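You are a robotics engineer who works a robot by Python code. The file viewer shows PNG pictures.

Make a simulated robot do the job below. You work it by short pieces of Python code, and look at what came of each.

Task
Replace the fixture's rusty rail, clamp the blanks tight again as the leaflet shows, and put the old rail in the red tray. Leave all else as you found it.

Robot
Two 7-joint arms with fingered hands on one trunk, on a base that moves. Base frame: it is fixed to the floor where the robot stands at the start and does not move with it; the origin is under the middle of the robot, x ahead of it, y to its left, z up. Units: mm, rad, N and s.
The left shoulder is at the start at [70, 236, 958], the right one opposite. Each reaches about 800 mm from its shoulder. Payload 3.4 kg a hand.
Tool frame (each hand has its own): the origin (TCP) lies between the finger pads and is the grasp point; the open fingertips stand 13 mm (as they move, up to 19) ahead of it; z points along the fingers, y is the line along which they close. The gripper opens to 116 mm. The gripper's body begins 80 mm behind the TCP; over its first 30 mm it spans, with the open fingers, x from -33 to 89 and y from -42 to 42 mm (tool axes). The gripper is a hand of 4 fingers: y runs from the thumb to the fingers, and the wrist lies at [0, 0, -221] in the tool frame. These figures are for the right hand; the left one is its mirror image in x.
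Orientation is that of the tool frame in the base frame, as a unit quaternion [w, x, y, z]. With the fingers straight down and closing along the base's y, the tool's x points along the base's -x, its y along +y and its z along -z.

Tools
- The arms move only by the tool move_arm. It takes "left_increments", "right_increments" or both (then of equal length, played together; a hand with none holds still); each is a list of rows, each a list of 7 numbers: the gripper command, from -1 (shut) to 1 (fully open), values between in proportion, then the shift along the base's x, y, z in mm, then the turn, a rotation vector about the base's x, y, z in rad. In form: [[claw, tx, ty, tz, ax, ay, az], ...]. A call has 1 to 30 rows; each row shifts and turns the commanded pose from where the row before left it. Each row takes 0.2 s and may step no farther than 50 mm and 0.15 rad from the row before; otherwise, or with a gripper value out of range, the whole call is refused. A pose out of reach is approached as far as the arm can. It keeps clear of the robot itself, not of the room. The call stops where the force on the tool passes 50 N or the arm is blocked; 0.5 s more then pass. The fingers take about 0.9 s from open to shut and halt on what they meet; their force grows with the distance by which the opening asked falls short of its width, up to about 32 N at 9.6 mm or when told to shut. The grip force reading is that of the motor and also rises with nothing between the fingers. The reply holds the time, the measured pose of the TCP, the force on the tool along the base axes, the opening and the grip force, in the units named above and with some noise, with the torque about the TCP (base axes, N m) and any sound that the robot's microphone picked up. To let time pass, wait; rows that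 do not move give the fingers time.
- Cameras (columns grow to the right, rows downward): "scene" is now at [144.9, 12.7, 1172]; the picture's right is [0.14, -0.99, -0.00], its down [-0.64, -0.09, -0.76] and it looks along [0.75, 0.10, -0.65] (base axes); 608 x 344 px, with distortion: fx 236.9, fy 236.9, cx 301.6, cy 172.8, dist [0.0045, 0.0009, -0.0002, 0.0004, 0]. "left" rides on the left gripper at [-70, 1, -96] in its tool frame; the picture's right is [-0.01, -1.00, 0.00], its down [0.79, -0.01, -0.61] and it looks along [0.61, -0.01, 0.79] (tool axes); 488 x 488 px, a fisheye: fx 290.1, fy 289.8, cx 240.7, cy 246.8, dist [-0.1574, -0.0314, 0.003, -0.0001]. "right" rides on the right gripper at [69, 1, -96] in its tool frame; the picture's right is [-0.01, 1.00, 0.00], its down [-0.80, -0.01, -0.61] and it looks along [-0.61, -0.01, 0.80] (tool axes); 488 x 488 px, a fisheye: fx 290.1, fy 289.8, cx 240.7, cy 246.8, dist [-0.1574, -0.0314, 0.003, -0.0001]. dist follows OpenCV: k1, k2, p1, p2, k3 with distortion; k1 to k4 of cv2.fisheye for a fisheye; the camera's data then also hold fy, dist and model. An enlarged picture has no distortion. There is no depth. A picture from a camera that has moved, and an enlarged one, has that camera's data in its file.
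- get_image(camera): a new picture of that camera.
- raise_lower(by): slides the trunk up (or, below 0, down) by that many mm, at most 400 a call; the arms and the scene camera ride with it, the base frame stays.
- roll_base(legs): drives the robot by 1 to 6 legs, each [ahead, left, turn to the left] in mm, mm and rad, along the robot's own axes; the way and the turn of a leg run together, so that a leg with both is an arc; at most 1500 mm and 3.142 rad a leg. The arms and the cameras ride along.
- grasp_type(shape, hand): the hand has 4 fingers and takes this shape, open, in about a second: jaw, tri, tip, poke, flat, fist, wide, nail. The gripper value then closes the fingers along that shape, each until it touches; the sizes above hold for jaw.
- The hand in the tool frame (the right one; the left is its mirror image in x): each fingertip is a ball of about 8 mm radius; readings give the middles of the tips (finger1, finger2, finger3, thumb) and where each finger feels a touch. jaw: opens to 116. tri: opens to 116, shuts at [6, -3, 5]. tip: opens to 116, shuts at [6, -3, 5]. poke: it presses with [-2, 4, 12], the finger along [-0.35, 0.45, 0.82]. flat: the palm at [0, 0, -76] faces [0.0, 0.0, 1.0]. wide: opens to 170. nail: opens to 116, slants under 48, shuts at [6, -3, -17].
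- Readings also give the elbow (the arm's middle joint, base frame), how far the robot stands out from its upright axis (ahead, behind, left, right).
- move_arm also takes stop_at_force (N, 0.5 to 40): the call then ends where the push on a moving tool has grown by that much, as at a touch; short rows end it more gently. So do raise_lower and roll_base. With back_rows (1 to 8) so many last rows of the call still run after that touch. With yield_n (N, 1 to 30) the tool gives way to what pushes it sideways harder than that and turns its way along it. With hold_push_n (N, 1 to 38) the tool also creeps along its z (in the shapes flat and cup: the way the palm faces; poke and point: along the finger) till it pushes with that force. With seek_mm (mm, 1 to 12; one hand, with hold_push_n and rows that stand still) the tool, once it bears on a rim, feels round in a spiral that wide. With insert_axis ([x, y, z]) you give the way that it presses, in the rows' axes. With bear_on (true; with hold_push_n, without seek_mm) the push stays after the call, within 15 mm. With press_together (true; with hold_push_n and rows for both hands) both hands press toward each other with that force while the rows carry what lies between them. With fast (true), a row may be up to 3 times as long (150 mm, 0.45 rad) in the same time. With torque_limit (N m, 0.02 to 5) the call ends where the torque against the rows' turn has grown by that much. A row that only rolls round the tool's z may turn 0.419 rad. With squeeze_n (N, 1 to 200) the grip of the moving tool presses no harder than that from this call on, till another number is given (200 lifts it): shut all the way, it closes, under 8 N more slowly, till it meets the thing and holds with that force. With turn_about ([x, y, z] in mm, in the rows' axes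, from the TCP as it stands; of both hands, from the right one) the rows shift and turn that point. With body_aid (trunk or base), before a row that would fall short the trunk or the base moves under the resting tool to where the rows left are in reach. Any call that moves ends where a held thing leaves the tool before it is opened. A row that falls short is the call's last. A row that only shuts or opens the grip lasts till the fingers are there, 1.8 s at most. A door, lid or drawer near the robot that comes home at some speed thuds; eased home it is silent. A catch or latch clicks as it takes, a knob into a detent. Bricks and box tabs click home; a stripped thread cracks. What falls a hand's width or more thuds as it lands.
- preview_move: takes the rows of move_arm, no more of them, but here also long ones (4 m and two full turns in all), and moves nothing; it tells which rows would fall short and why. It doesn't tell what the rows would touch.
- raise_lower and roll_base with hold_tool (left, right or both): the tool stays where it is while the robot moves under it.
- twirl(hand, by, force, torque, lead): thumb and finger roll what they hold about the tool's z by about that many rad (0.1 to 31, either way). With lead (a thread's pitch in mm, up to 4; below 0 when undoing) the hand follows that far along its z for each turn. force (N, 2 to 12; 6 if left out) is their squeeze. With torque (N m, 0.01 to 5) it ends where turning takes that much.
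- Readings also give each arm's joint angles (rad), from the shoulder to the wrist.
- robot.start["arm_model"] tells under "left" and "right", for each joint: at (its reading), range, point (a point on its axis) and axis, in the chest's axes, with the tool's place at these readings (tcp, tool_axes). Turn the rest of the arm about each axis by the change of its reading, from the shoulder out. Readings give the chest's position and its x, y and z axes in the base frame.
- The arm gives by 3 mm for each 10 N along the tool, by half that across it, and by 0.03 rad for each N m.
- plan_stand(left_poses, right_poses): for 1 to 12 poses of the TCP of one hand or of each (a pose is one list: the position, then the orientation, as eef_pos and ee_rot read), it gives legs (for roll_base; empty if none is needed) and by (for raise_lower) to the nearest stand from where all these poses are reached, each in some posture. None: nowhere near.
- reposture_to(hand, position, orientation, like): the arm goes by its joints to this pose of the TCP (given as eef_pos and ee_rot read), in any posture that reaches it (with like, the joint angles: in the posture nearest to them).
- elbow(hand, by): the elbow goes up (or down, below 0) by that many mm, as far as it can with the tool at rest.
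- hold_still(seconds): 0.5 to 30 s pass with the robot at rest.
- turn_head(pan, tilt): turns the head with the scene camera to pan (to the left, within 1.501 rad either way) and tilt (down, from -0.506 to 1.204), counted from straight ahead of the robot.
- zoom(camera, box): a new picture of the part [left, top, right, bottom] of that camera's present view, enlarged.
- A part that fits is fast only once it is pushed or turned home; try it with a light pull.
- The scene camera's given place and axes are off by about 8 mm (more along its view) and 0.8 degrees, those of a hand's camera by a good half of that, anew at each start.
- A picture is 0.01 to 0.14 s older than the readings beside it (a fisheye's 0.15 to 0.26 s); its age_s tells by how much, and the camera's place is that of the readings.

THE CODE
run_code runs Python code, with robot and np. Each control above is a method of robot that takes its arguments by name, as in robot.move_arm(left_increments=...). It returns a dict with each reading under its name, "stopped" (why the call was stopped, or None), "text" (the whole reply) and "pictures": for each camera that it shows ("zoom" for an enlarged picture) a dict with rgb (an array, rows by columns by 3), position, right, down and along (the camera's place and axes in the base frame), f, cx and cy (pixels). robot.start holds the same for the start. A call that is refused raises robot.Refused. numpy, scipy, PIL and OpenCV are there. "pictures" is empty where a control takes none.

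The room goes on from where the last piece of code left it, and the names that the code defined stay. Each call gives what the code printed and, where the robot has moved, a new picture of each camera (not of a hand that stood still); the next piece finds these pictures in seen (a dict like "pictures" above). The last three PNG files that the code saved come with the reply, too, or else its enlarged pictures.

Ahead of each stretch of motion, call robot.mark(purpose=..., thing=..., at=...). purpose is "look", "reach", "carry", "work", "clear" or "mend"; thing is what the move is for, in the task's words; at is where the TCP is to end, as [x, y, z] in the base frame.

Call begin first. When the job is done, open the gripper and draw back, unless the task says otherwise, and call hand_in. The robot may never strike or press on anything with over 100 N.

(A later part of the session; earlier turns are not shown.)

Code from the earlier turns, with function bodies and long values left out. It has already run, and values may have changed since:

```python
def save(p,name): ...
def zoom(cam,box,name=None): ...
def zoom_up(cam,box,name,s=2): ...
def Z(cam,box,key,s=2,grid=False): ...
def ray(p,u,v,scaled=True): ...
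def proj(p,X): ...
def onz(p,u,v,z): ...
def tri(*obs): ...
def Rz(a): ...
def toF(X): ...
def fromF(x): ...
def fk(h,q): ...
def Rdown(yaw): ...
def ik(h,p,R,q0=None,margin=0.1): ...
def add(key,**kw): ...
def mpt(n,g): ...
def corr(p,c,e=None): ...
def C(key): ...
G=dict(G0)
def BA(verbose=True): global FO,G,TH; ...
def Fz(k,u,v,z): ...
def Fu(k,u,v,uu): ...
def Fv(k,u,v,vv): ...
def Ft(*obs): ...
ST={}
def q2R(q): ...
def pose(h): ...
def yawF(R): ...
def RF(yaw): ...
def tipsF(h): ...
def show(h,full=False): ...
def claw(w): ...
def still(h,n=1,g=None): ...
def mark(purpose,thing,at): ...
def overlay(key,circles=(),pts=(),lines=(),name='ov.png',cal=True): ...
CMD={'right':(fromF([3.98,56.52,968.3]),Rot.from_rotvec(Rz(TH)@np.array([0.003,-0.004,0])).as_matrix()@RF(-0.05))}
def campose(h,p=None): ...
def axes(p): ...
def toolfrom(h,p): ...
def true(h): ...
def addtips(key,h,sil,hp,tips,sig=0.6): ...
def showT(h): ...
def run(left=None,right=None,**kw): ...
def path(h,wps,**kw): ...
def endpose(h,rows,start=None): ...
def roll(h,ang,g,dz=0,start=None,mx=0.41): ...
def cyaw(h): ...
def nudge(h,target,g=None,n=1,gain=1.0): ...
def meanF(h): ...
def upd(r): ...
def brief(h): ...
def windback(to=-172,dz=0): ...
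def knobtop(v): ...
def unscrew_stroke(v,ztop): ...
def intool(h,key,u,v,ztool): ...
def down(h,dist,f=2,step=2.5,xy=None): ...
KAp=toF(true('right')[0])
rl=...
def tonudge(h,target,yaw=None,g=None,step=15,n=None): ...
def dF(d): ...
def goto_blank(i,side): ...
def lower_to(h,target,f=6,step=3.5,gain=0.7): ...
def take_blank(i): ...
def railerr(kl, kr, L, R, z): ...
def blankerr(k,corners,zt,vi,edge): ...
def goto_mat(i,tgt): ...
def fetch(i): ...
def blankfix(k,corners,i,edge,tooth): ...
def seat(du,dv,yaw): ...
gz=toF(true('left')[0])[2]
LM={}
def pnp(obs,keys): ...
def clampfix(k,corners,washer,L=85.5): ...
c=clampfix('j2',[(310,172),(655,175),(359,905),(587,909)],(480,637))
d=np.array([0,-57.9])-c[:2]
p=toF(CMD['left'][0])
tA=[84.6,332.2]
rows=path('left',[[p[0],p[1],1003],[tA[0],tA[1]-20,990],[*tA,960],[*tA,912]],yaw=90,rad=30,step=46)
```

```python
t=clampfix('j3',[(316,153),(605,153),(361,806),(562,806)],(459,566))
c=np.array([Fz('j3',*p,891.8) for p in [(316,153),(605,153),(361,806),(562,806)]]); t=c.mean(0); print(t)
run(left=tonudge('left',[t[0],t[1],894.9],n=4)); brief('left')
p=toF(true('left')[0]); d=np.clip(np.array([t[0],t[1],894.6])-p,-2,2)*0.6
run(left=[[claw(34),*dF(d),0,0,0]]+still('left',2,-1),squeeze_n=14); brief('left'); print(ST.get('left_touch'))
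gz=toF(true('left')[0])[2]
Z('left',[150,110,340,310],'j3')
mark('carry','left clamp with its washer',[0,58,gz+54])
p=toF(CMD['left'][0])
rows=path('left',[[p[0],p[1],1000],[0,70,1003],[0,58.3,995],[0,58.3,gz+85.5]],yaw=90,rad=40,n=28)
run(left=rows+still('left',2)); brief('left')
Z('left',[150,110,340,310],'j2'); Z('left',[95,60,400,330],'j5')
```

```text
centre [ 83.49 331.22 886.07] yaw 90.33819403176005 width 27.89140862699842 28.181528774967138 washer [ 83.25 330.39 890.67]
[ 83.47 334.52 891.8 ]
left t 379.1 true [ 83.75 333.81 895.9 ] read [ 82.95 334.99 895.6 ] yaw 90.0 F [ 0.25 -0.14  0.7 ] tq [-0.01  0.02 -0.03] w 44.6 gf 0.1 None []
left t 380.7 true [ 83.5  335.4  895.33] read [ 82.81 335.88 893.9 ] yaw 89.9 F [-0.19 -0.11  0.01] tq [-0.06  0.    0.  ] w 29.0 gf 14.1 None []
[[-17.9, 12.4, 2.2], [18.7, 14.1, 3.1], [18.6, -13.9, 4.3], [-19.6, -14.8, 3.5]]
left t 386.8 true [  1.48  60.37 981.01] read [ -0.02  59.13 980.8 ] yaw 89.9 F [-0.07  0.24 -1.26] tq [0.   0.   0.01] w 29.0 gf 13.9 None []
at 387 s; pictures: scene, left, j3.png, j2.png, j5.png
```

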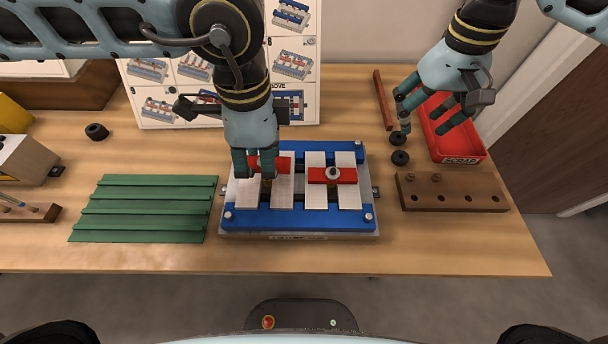

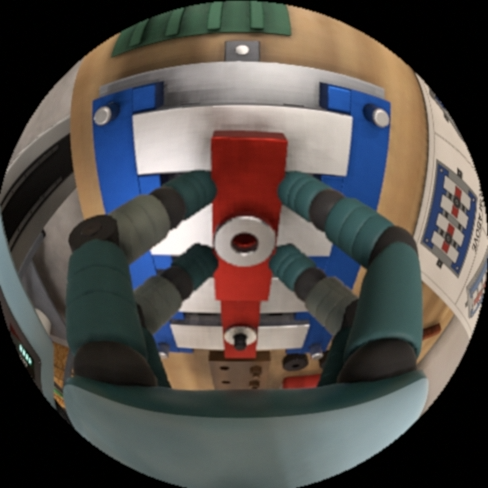

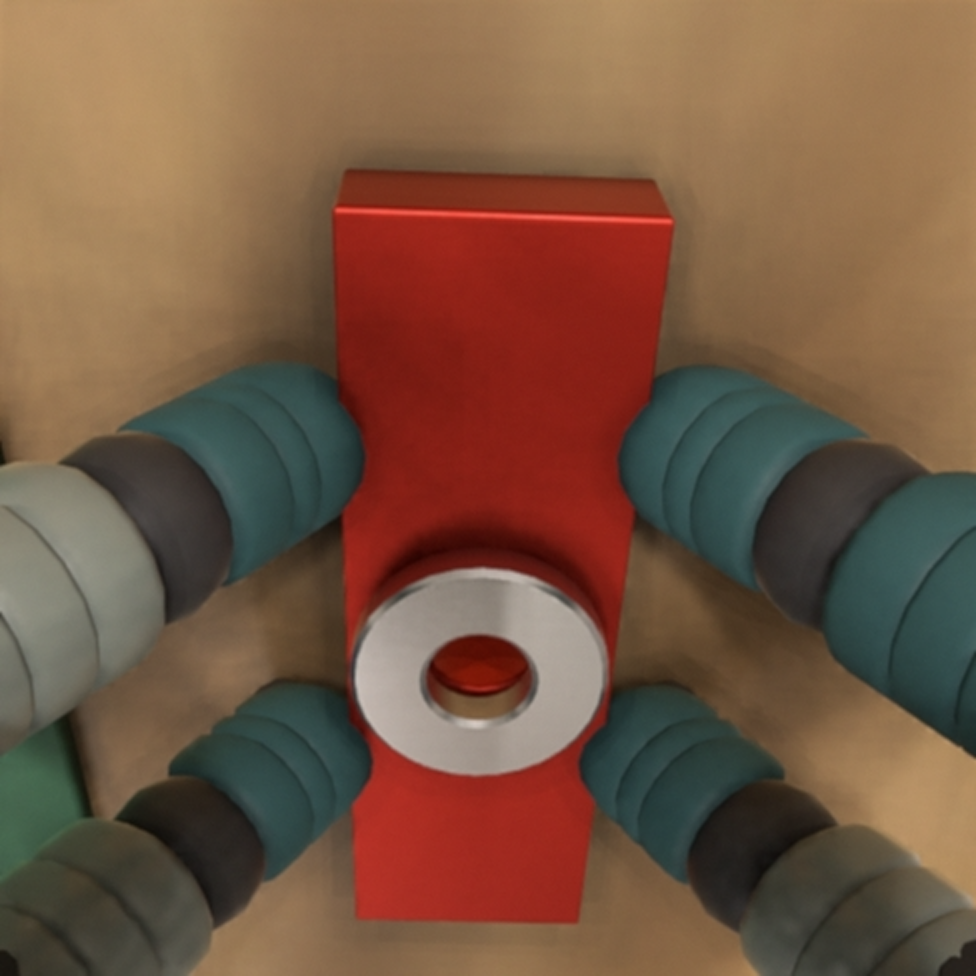

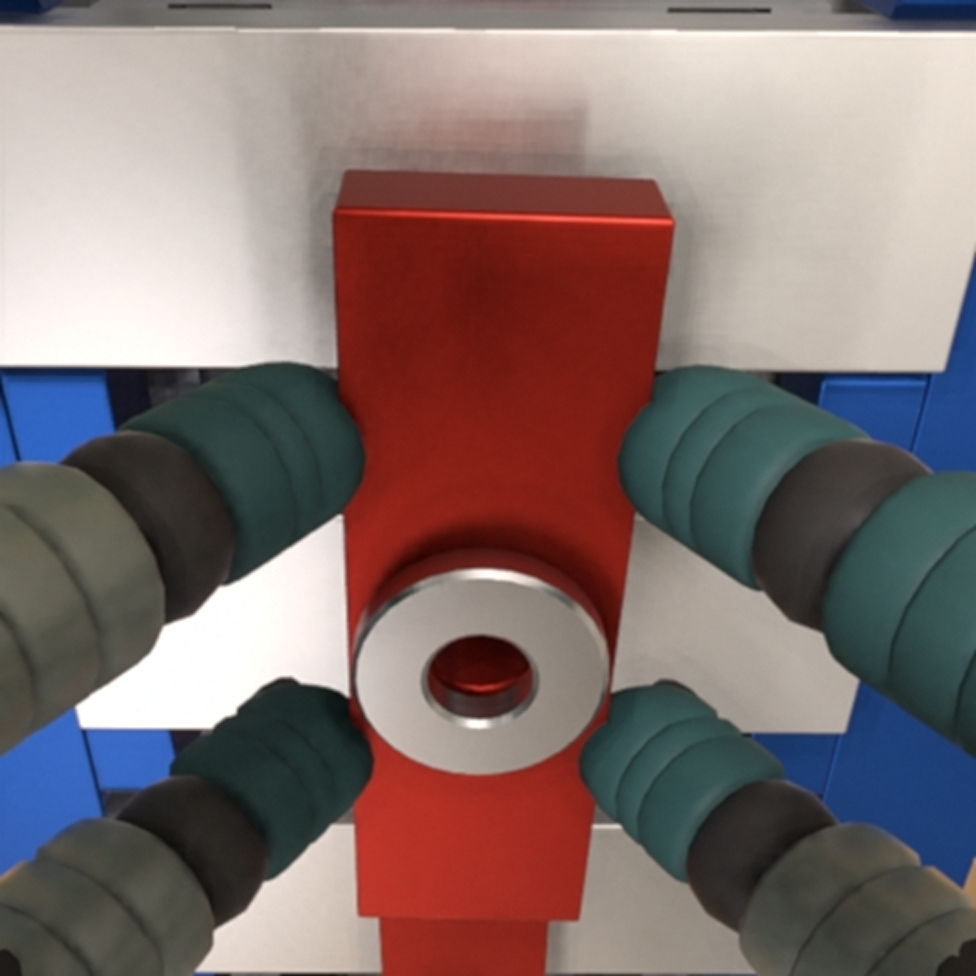

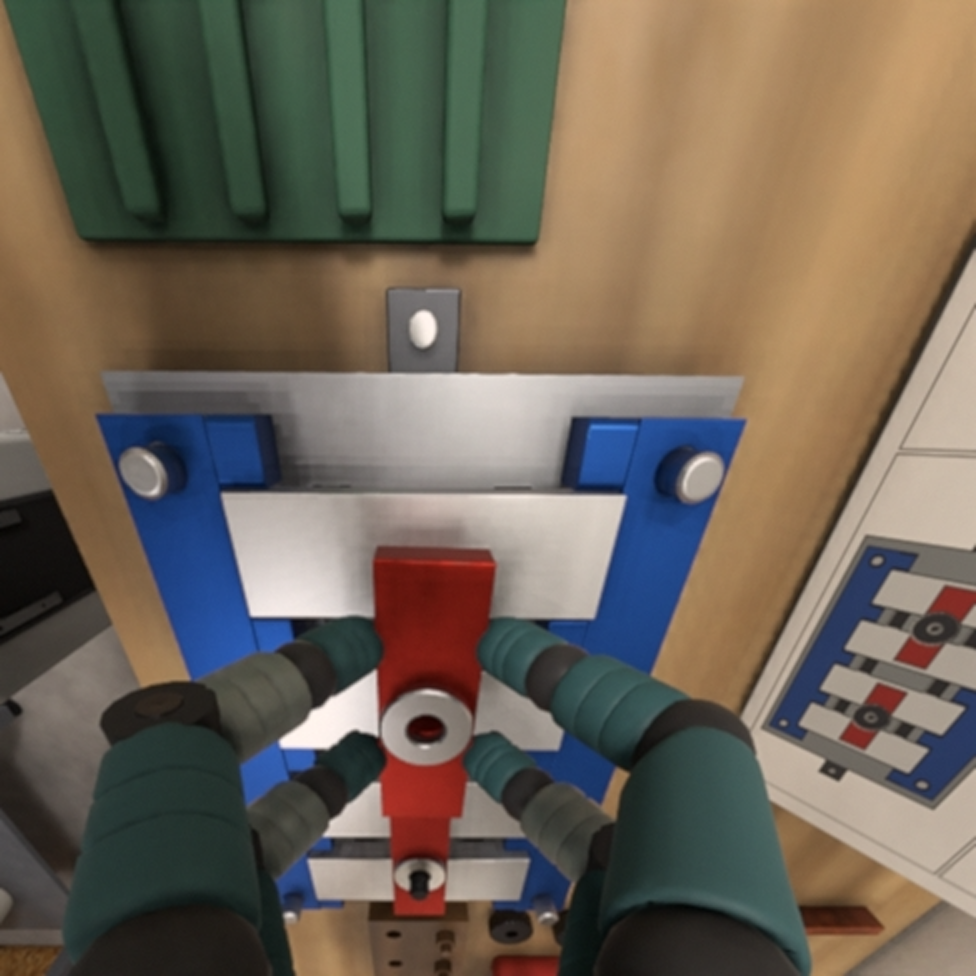

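```python
for n in ['pFL','pBL']: LM[n]=toF(mpt(n,G))
pnp([('j5',n,np.array(uv)) for n,uv in dict(b1FL=(220,490),b1BL=(626,494),b1FR=(249,615),b1BR=(596,618),b2FR=(279,747),b2BR=(559,750),dFL=(141,473),dBL=(701,478),tL=(423,329),pFL=(101,370),pBL=(743,377),b4FL=(307,857),b4BL=(529,858)).items()]+[('j2','b1BR',np.array((944,372))),('j2','b2FR',np.array((79,728))),('j2','b2BR',np.array((845,733)))],['j5','j2'])
c=clampfix('j2',[(333,209),(674,220),(358,916),(579,921)],(481,674),L=85.0)
Z('scene',[215,135,316,215],'j6')
```

```text
pnp shift [-0.36 -1.19 -0.98] [1.57 0.15 2.61] rms 1.6688387563905038
centre [  1.36  56.47 976.7 ] yaw 88.63550390815726 width 28.04165464726424 27.749989916639194 washer [  1.14  55.47 981.3 ]
at 387 s; pictures: j6.png
```

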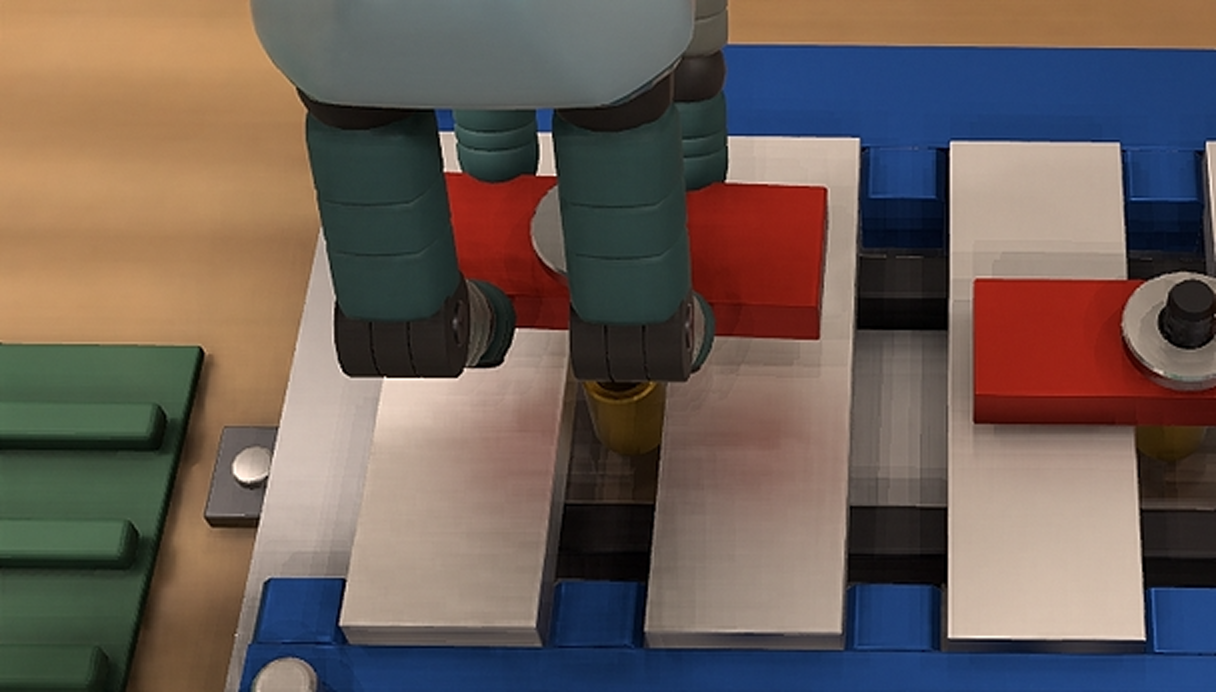

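```python
print(Fz('j6',827,186,977.5),Fz('j6',823,305,977.5),Fz('j6',1190,300,960.6))
run(left=[[-1,*dF([-0.4,0.5,-1.0]),0,0,0.0075]]*3+still('left',2)); brief('left')
Z('left',[150,110,340,310],'j2'); Z('left',[95,60,400,330],'j5'); Z('scene',[215,135,316,215],'j6')
```

```text
[ 13.92  13.88 977.5 ] [-13.58  13.65 977.5 ] [ -0.51 -57.39 960.6 ]
left t 387.9 true [ -0.39  60.12 977.57] read [ -1.29  60.76 977.  ] yaw 91.0 F [-0.21 -0.19 -0.62] tq [ 0.02 -0.    0.04] w 28.5 gf 14.0 None []
at 388 s; pictures: scene, left, j2.png, j5.png, j6.png
```

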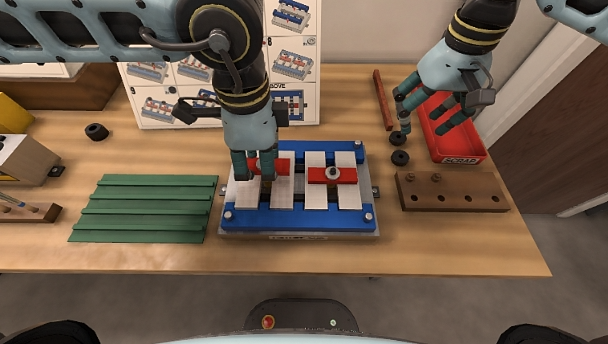

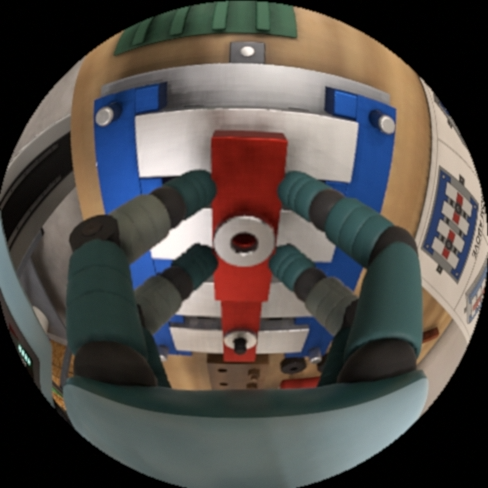

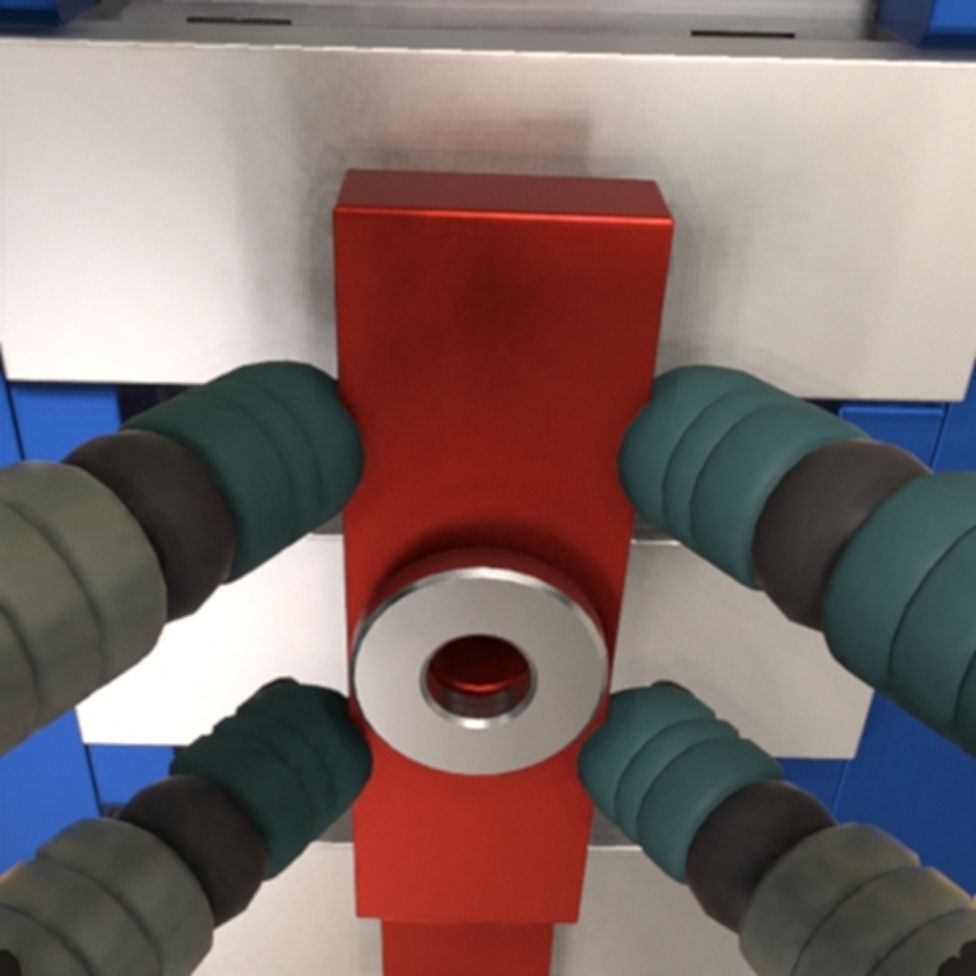

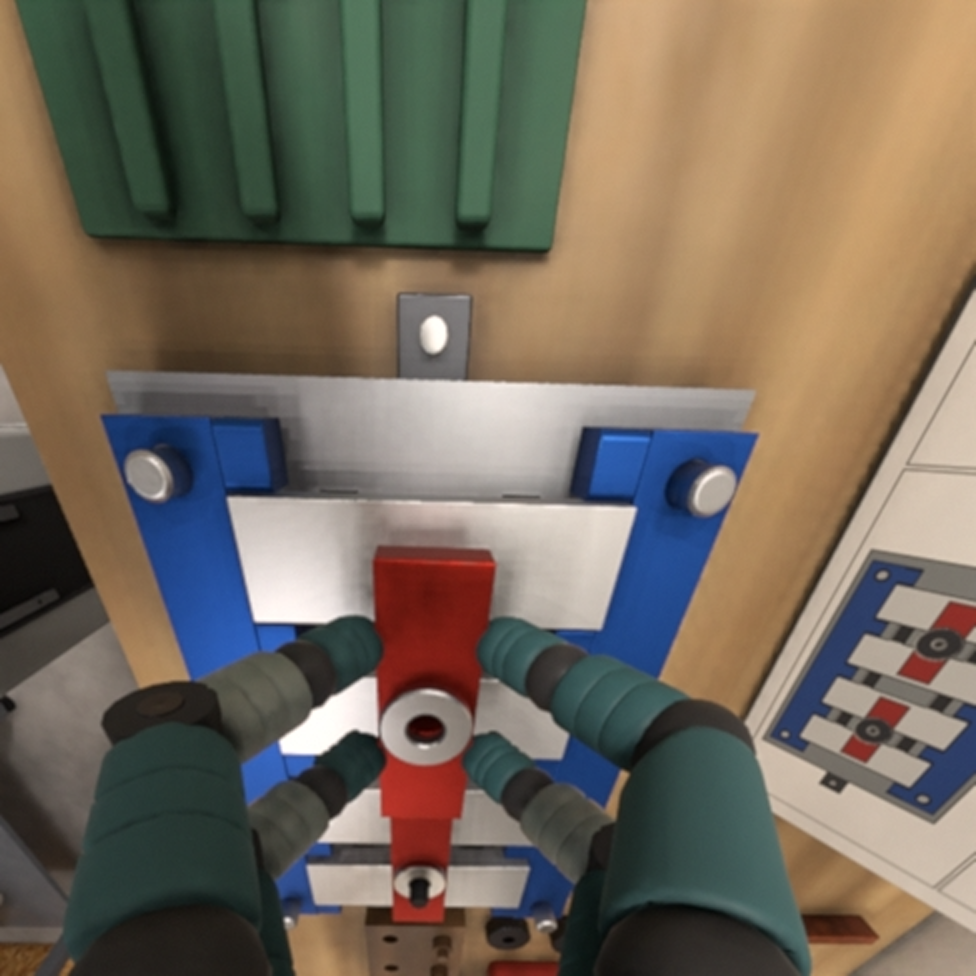

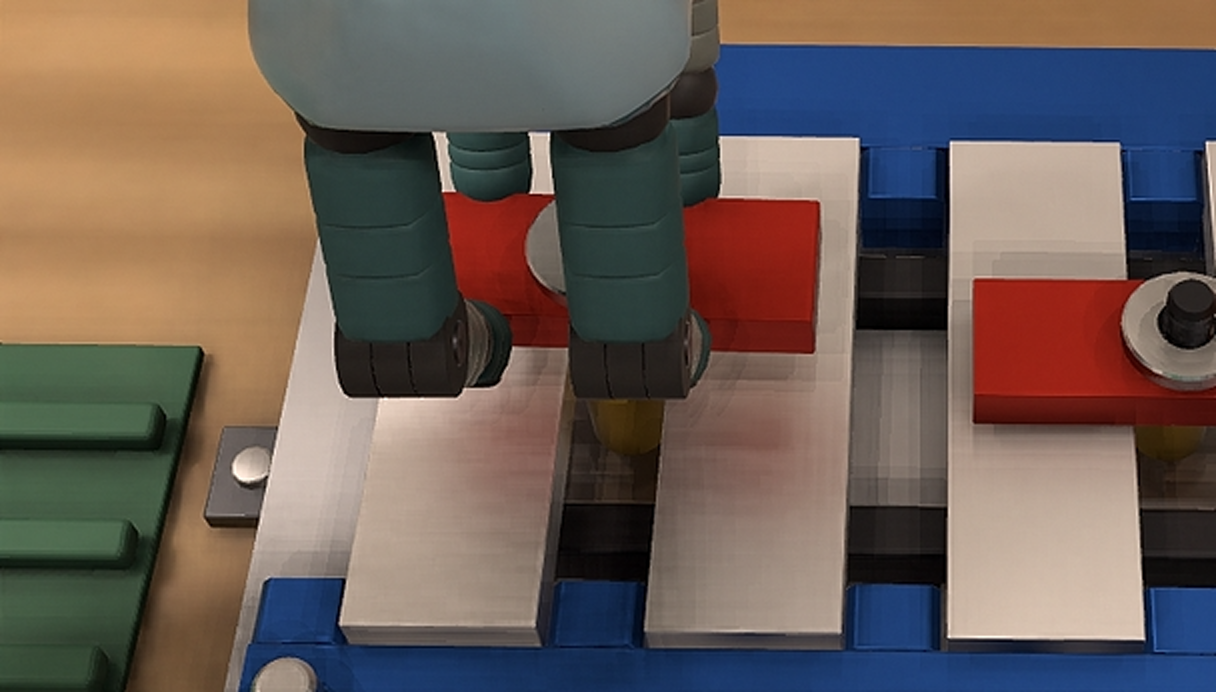

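```python
pnp([('j5',n,np.array(uv)) for n,uv in dict(b1FL=(226,495),b1BL=(637,507),b1FR=(254,622),b1BR=(604,630),b2FR=(280,753),b2BR=(563,760),dFL=(148,475),dBL=(713,491),tL=(433,335),pFL=(107,370),pBL=(756,390),b4FL=(306,863),b4BL=(530,866)).items()]+[('j2','b1FR',np.array((7,380))),('j2','b1BR',np.array((964,402))),('j2','b2FR',np.array((83,742))),('j2','b2BR',np.array((854,759)))],['j5','j2'])
c=clampfix('j2',[(333,208),(673,220),(357,916),(578,922)],(479,674),L=85.0)
print(Fz('j6',820,201,974),Fz('j6',816,321,974))
d=np.array([0.1,58.3])-c[:2]; print(d)
if np.linalg.norm(d)<1.6:
    mark('work','left clamp with its washer',[0,58,gz+54])
    run(left=[[-1,*dF([d[0]*0.6,d[1]*0.6,-0.5]),0,0,0]]+[[-1,0,0,-1.2,0,0,0]]*7,stop_at_force=4); brief('left')
    Z('left',[150,110,340,310],'j2')
```

```text
pnp shift [-0.38  0.68 -0.46] [ 1.18 -0.    0.46] rms 1.5817117512378587
centre [ -0.69  58.09 973.85] yaw 89.5443048360248 width 27.955403199992706 27.73064854306926 washer [ -0.99  57.08 978.45]
[ 12.81  15.25 974.  ] [-14.95  14.97 974.  ]
[0.79 0.21]
left t 389.9 true [  0.78  62.33 968.83] read [  0.03  62.77 970.  ] yaw 90.9 F [ 0.34 -1.26  0.  ] tq [-0.03  0.    0.02] w 28.5 gf 14.3 None []
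at 390 s; pictures: scene, left, j2.png
```

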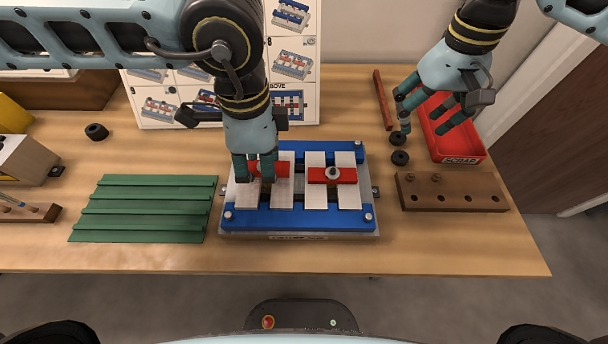

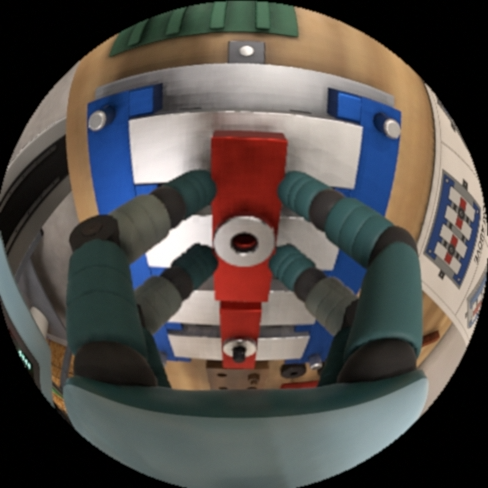

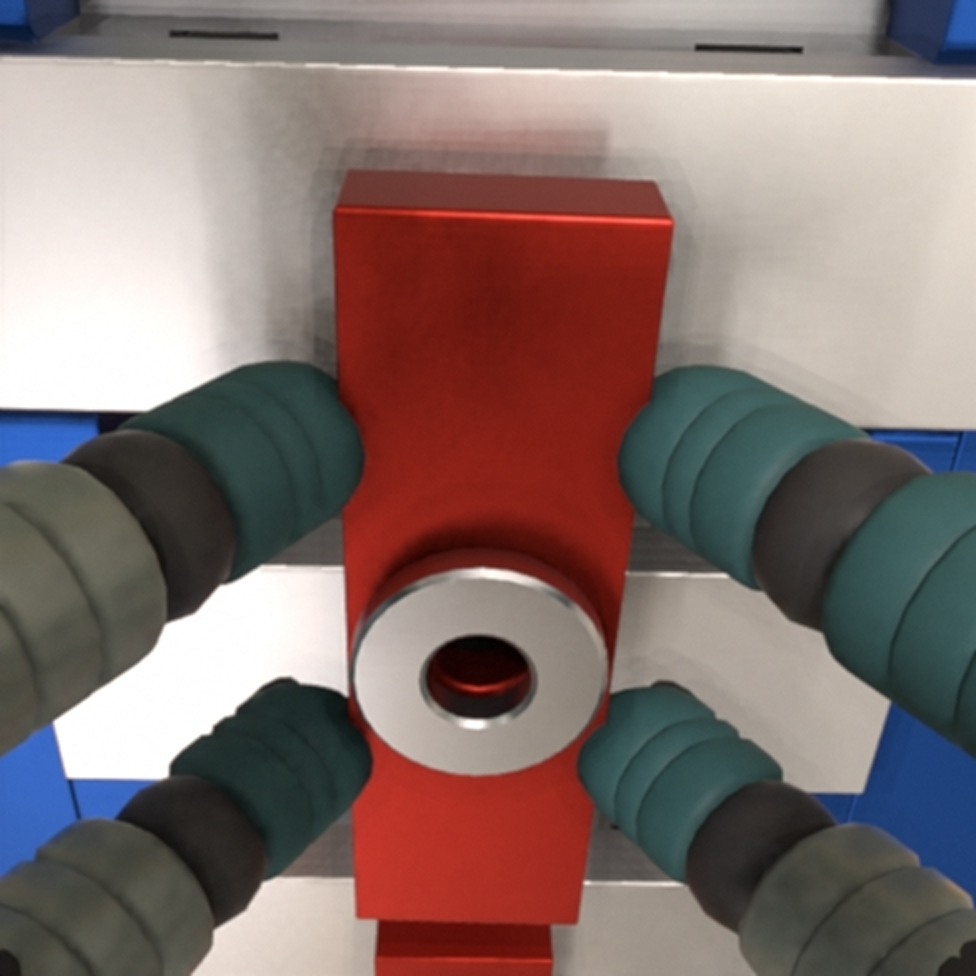

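```python
run(left=[[-1,0,0,-1.3,0,0,0]]*9,stop_at_force=5); brief('left')
Z('left',[150,110,340,310],'j2')
```

```text
left t 392.1 true [  0.19  61.64 956.71] read [ -0.08  62.02 955.8 ] yaw 91.0 F [ 0.24 -1.28 -0.3 ] tq [0.01 0.01 0.  ] w 28.8 gf 14.0 None []
at 392 s; pictures: scene, left, j2.png
```

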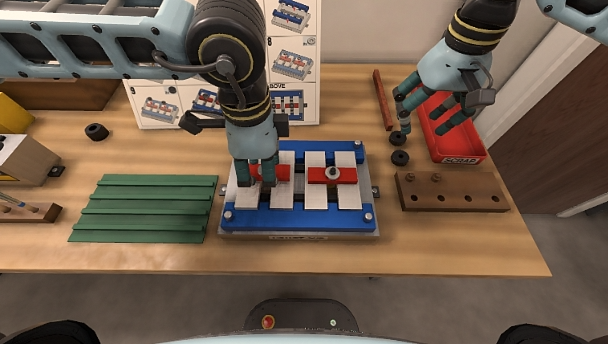

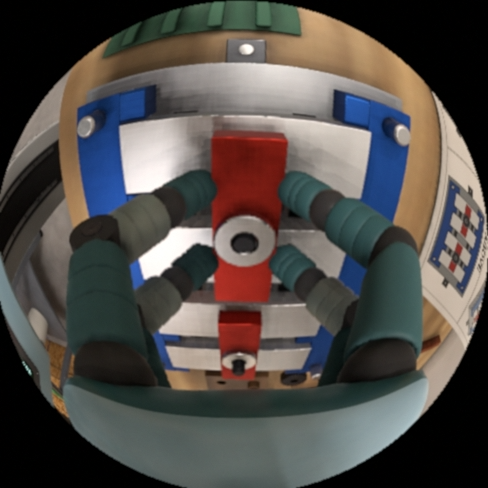

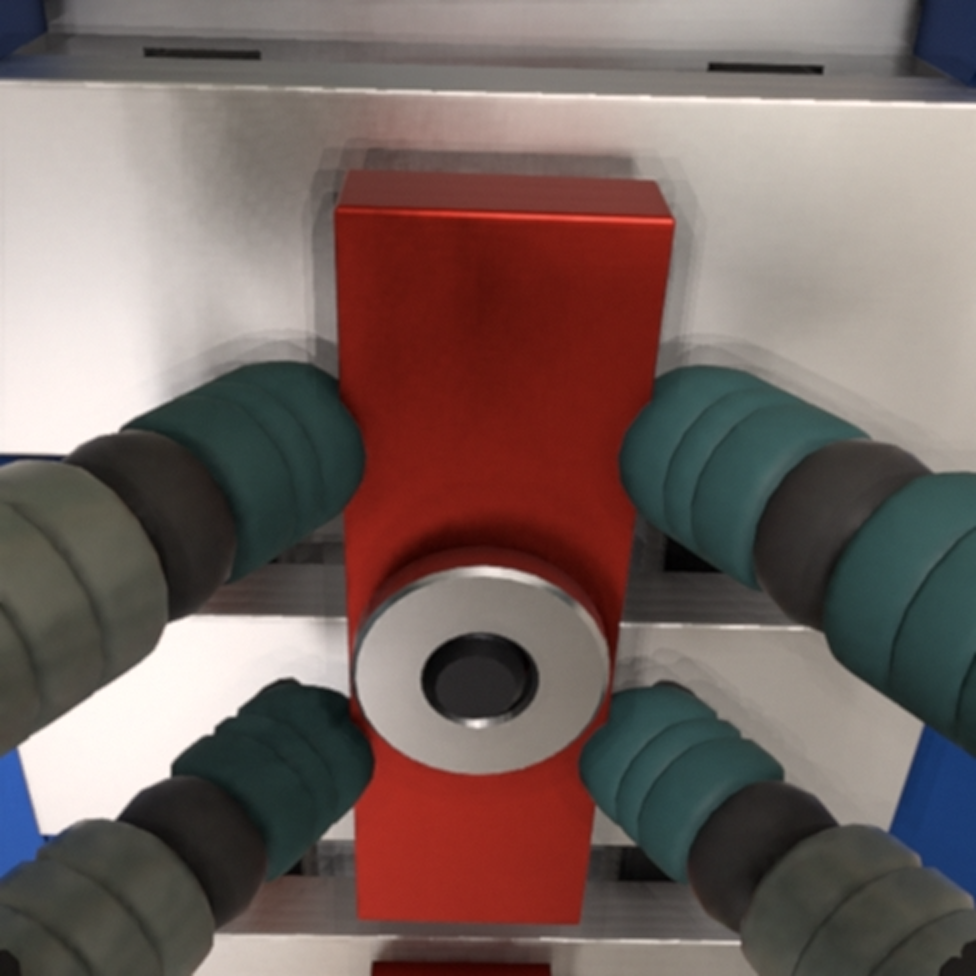

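```python
run(left=[[-1,*dF([0,-0.2,-2]),0,0,0]]*6,stop_at_force=4); brief('left')
assert toF(true('left')[0])[2]<951
Z('right',[170,100,310,260],'s1')
ka=Fz('s1',0,0,901)
p=toF(CMD['left'][0])
mark('clear','left clamp',[10,320,1040])
run(left=[[claw(40),0,0,0.6,0,0,0]]+still('left',1,claw(46)))
rl=path('left',[[p[0],p[1],1020],[10,320,1040]],rad=40,n=14)
rr=path('right',[[KAp[0],KAp[1],922]],yaw=0,n=14)
run(left=rl,right=rr+still('right',1)); brief('left'); brief('right')
Z('right',[170,130,310,300],'s1'); Z('scene',[205,133,395,247],'p4')
```

```text
left t 393.3 true [ -0.25  62.25 953.33] read [  0.5   61.03 954.6 ] yaw 90.9 F [ 1.21 -1.02 -0.2 ] tq [-0.03  0.03  0.02] w 29.3 gf 14.7 stopped in row 4 (left hand): the force on the tool changed by as much as was asked; the commanded pose now lies on the row's line, as far along as the tool got []
Traceback (most recent call last):
  File "code99", line 3, in <module>
    assert toF(true('left')[0])[2]<951
           ^^^^^^^^^^^^^^^^^^^^^^^^^^^
AssertionError
at 393 s; pictures: scene
```

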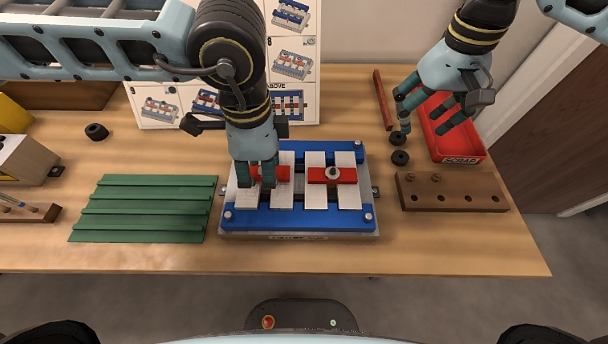

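```python
print(ST['left_fingertips'],ST.get('left_touch'),gz)
Z('left',[150,110,340,310],'j2'); Z('left',[95,60,400,330],'j5'); Z('scene',[235,150,316,205],'j6')
```

```text
[[-19.1, 17.8, 4.4], [19.1, 19.7, 3.2], [18.4, -19.1, 1.9], [-18.7, -20.7, 2.7]] [[-17.9, 12.9, 3.6], [19.5, 14.7, 3.1], [18.3, -13.9, 2.9], [-19.0, -15.3, 3.4]] 895.3272346533973
at 393 s; pictures: j2.png, j5.png, j6.png
```

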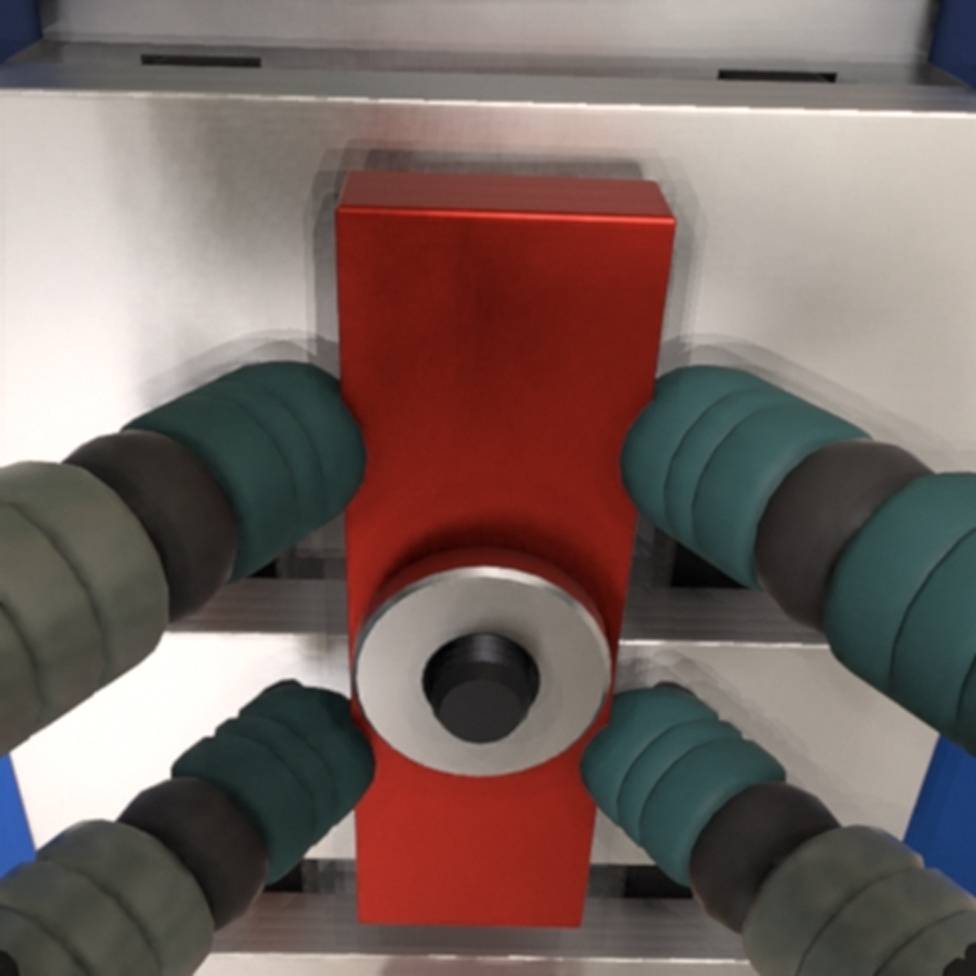

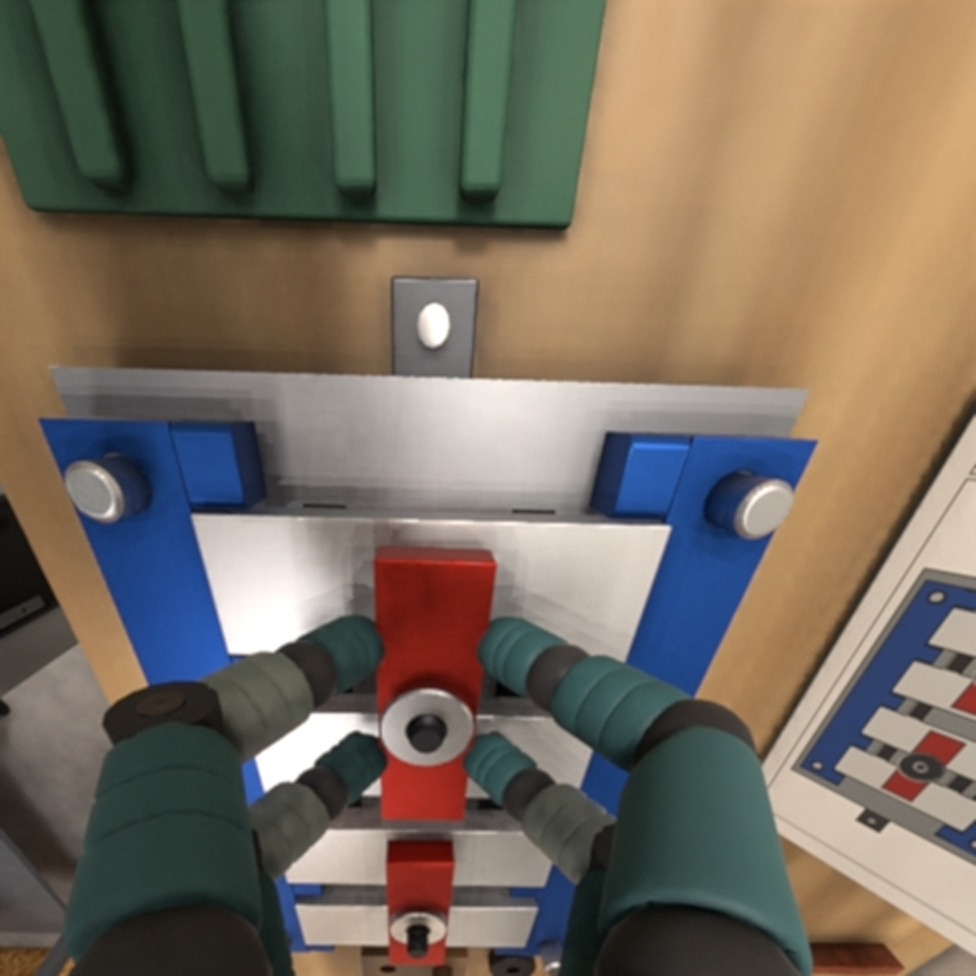

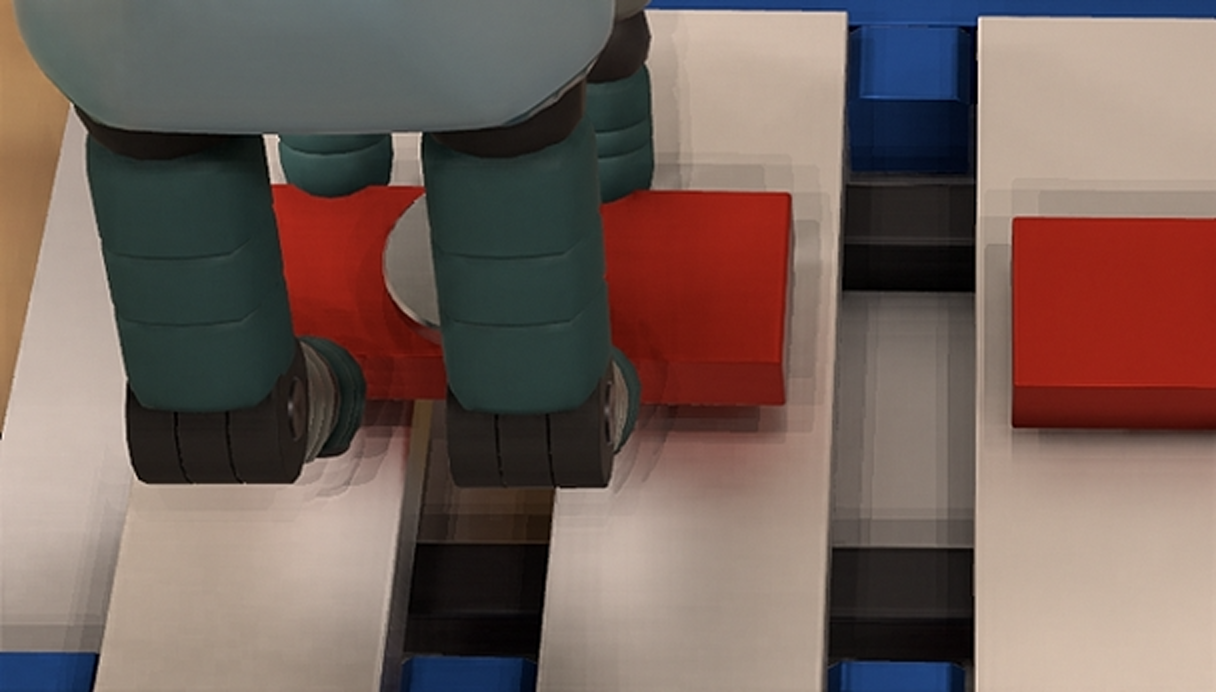

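```python
run(left=[[-1,*dF([0.2,-0.9,0]),0,0,0.003],[-1,*dF([0.1,-0.7,-1]),0,0,0.003]]+[[-1,0,0,-1.5,0,0,0]]*6,stop_at_force=6); brief('left')
Z('scene',[235,150,316,205],'j6')
```

```text
left t 395.6 true [  1.8   59.62 949.23] read [ -0.03  60.68 948.1 ] yaw 91.4 F [-3.05  2.08 -2.1 ] tq [ 0.04  0.02 -0.03] w 29.2 gf 13.9 stopped in row 8 (left hand): the force on the tool changed by as much as was asked; the commanded pose now lies on the row's line, as far along as the tool got []
at 396 s; pictures: scene, left, j6.png
```

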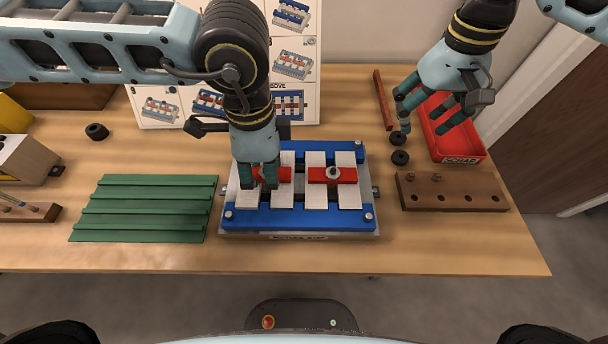

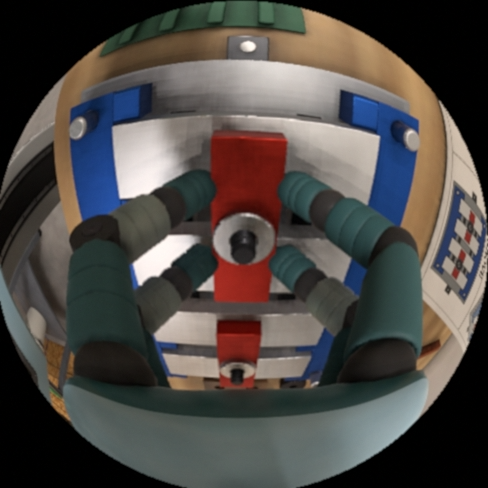

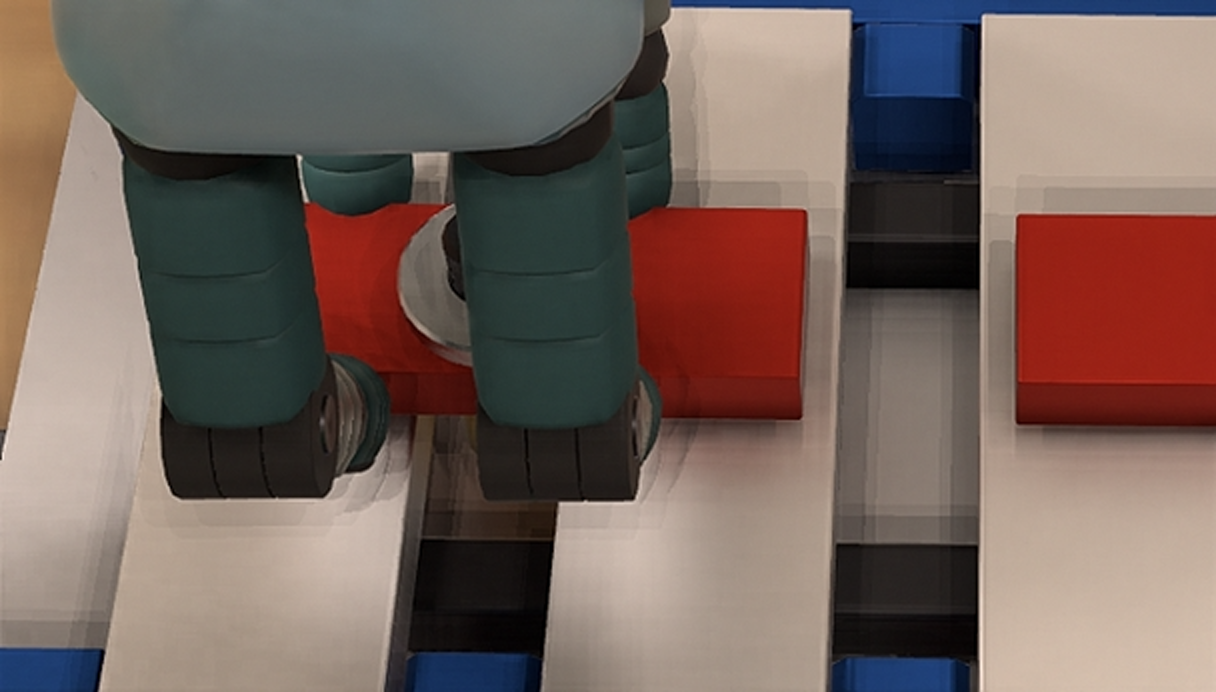

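```python
p=toF(CMD['left'][0])
mark('clear','left clamp',[10,320,1040])
run(left=[[-1,*dF([-0.8,0.6,-0.5]),0,0,0]]+still('left',1,claw(46)))
rl=path('left',[[p[0],p[1],1020],[10,320,1040]],rad=40,n=14)
rr=path('right',[[KAp[0],KAp[1],922]],yaw=0,n=14)
run(left=rl,right=rr+still('right',1)); brief('left'); brief('right')
Z('right',[170,130,310,300],'s1'); Z('scene',[205,133,395,247],'p4')
```

```text
left t 400.4 true [  10.81  321.06 1040.84] read [   9.3   322.36 1040.7 ] yaw 91.5 F [-0.34  0.11  0.7 ] tq [0.   0.   0.02] w 45.5 gf 0.1 None []
right t 400.4 true [  77.59 -209.59  922.62] read [  78.39 -210.24  923.3 ] yaw -0.7 F [ 0.59 -0.67 -0.4 ] tq [0.01 0.02 0.01] w 41.7 gf 0.0 None []
at 400 s; pictures: scene, right, left, s1.png, p4.png
```

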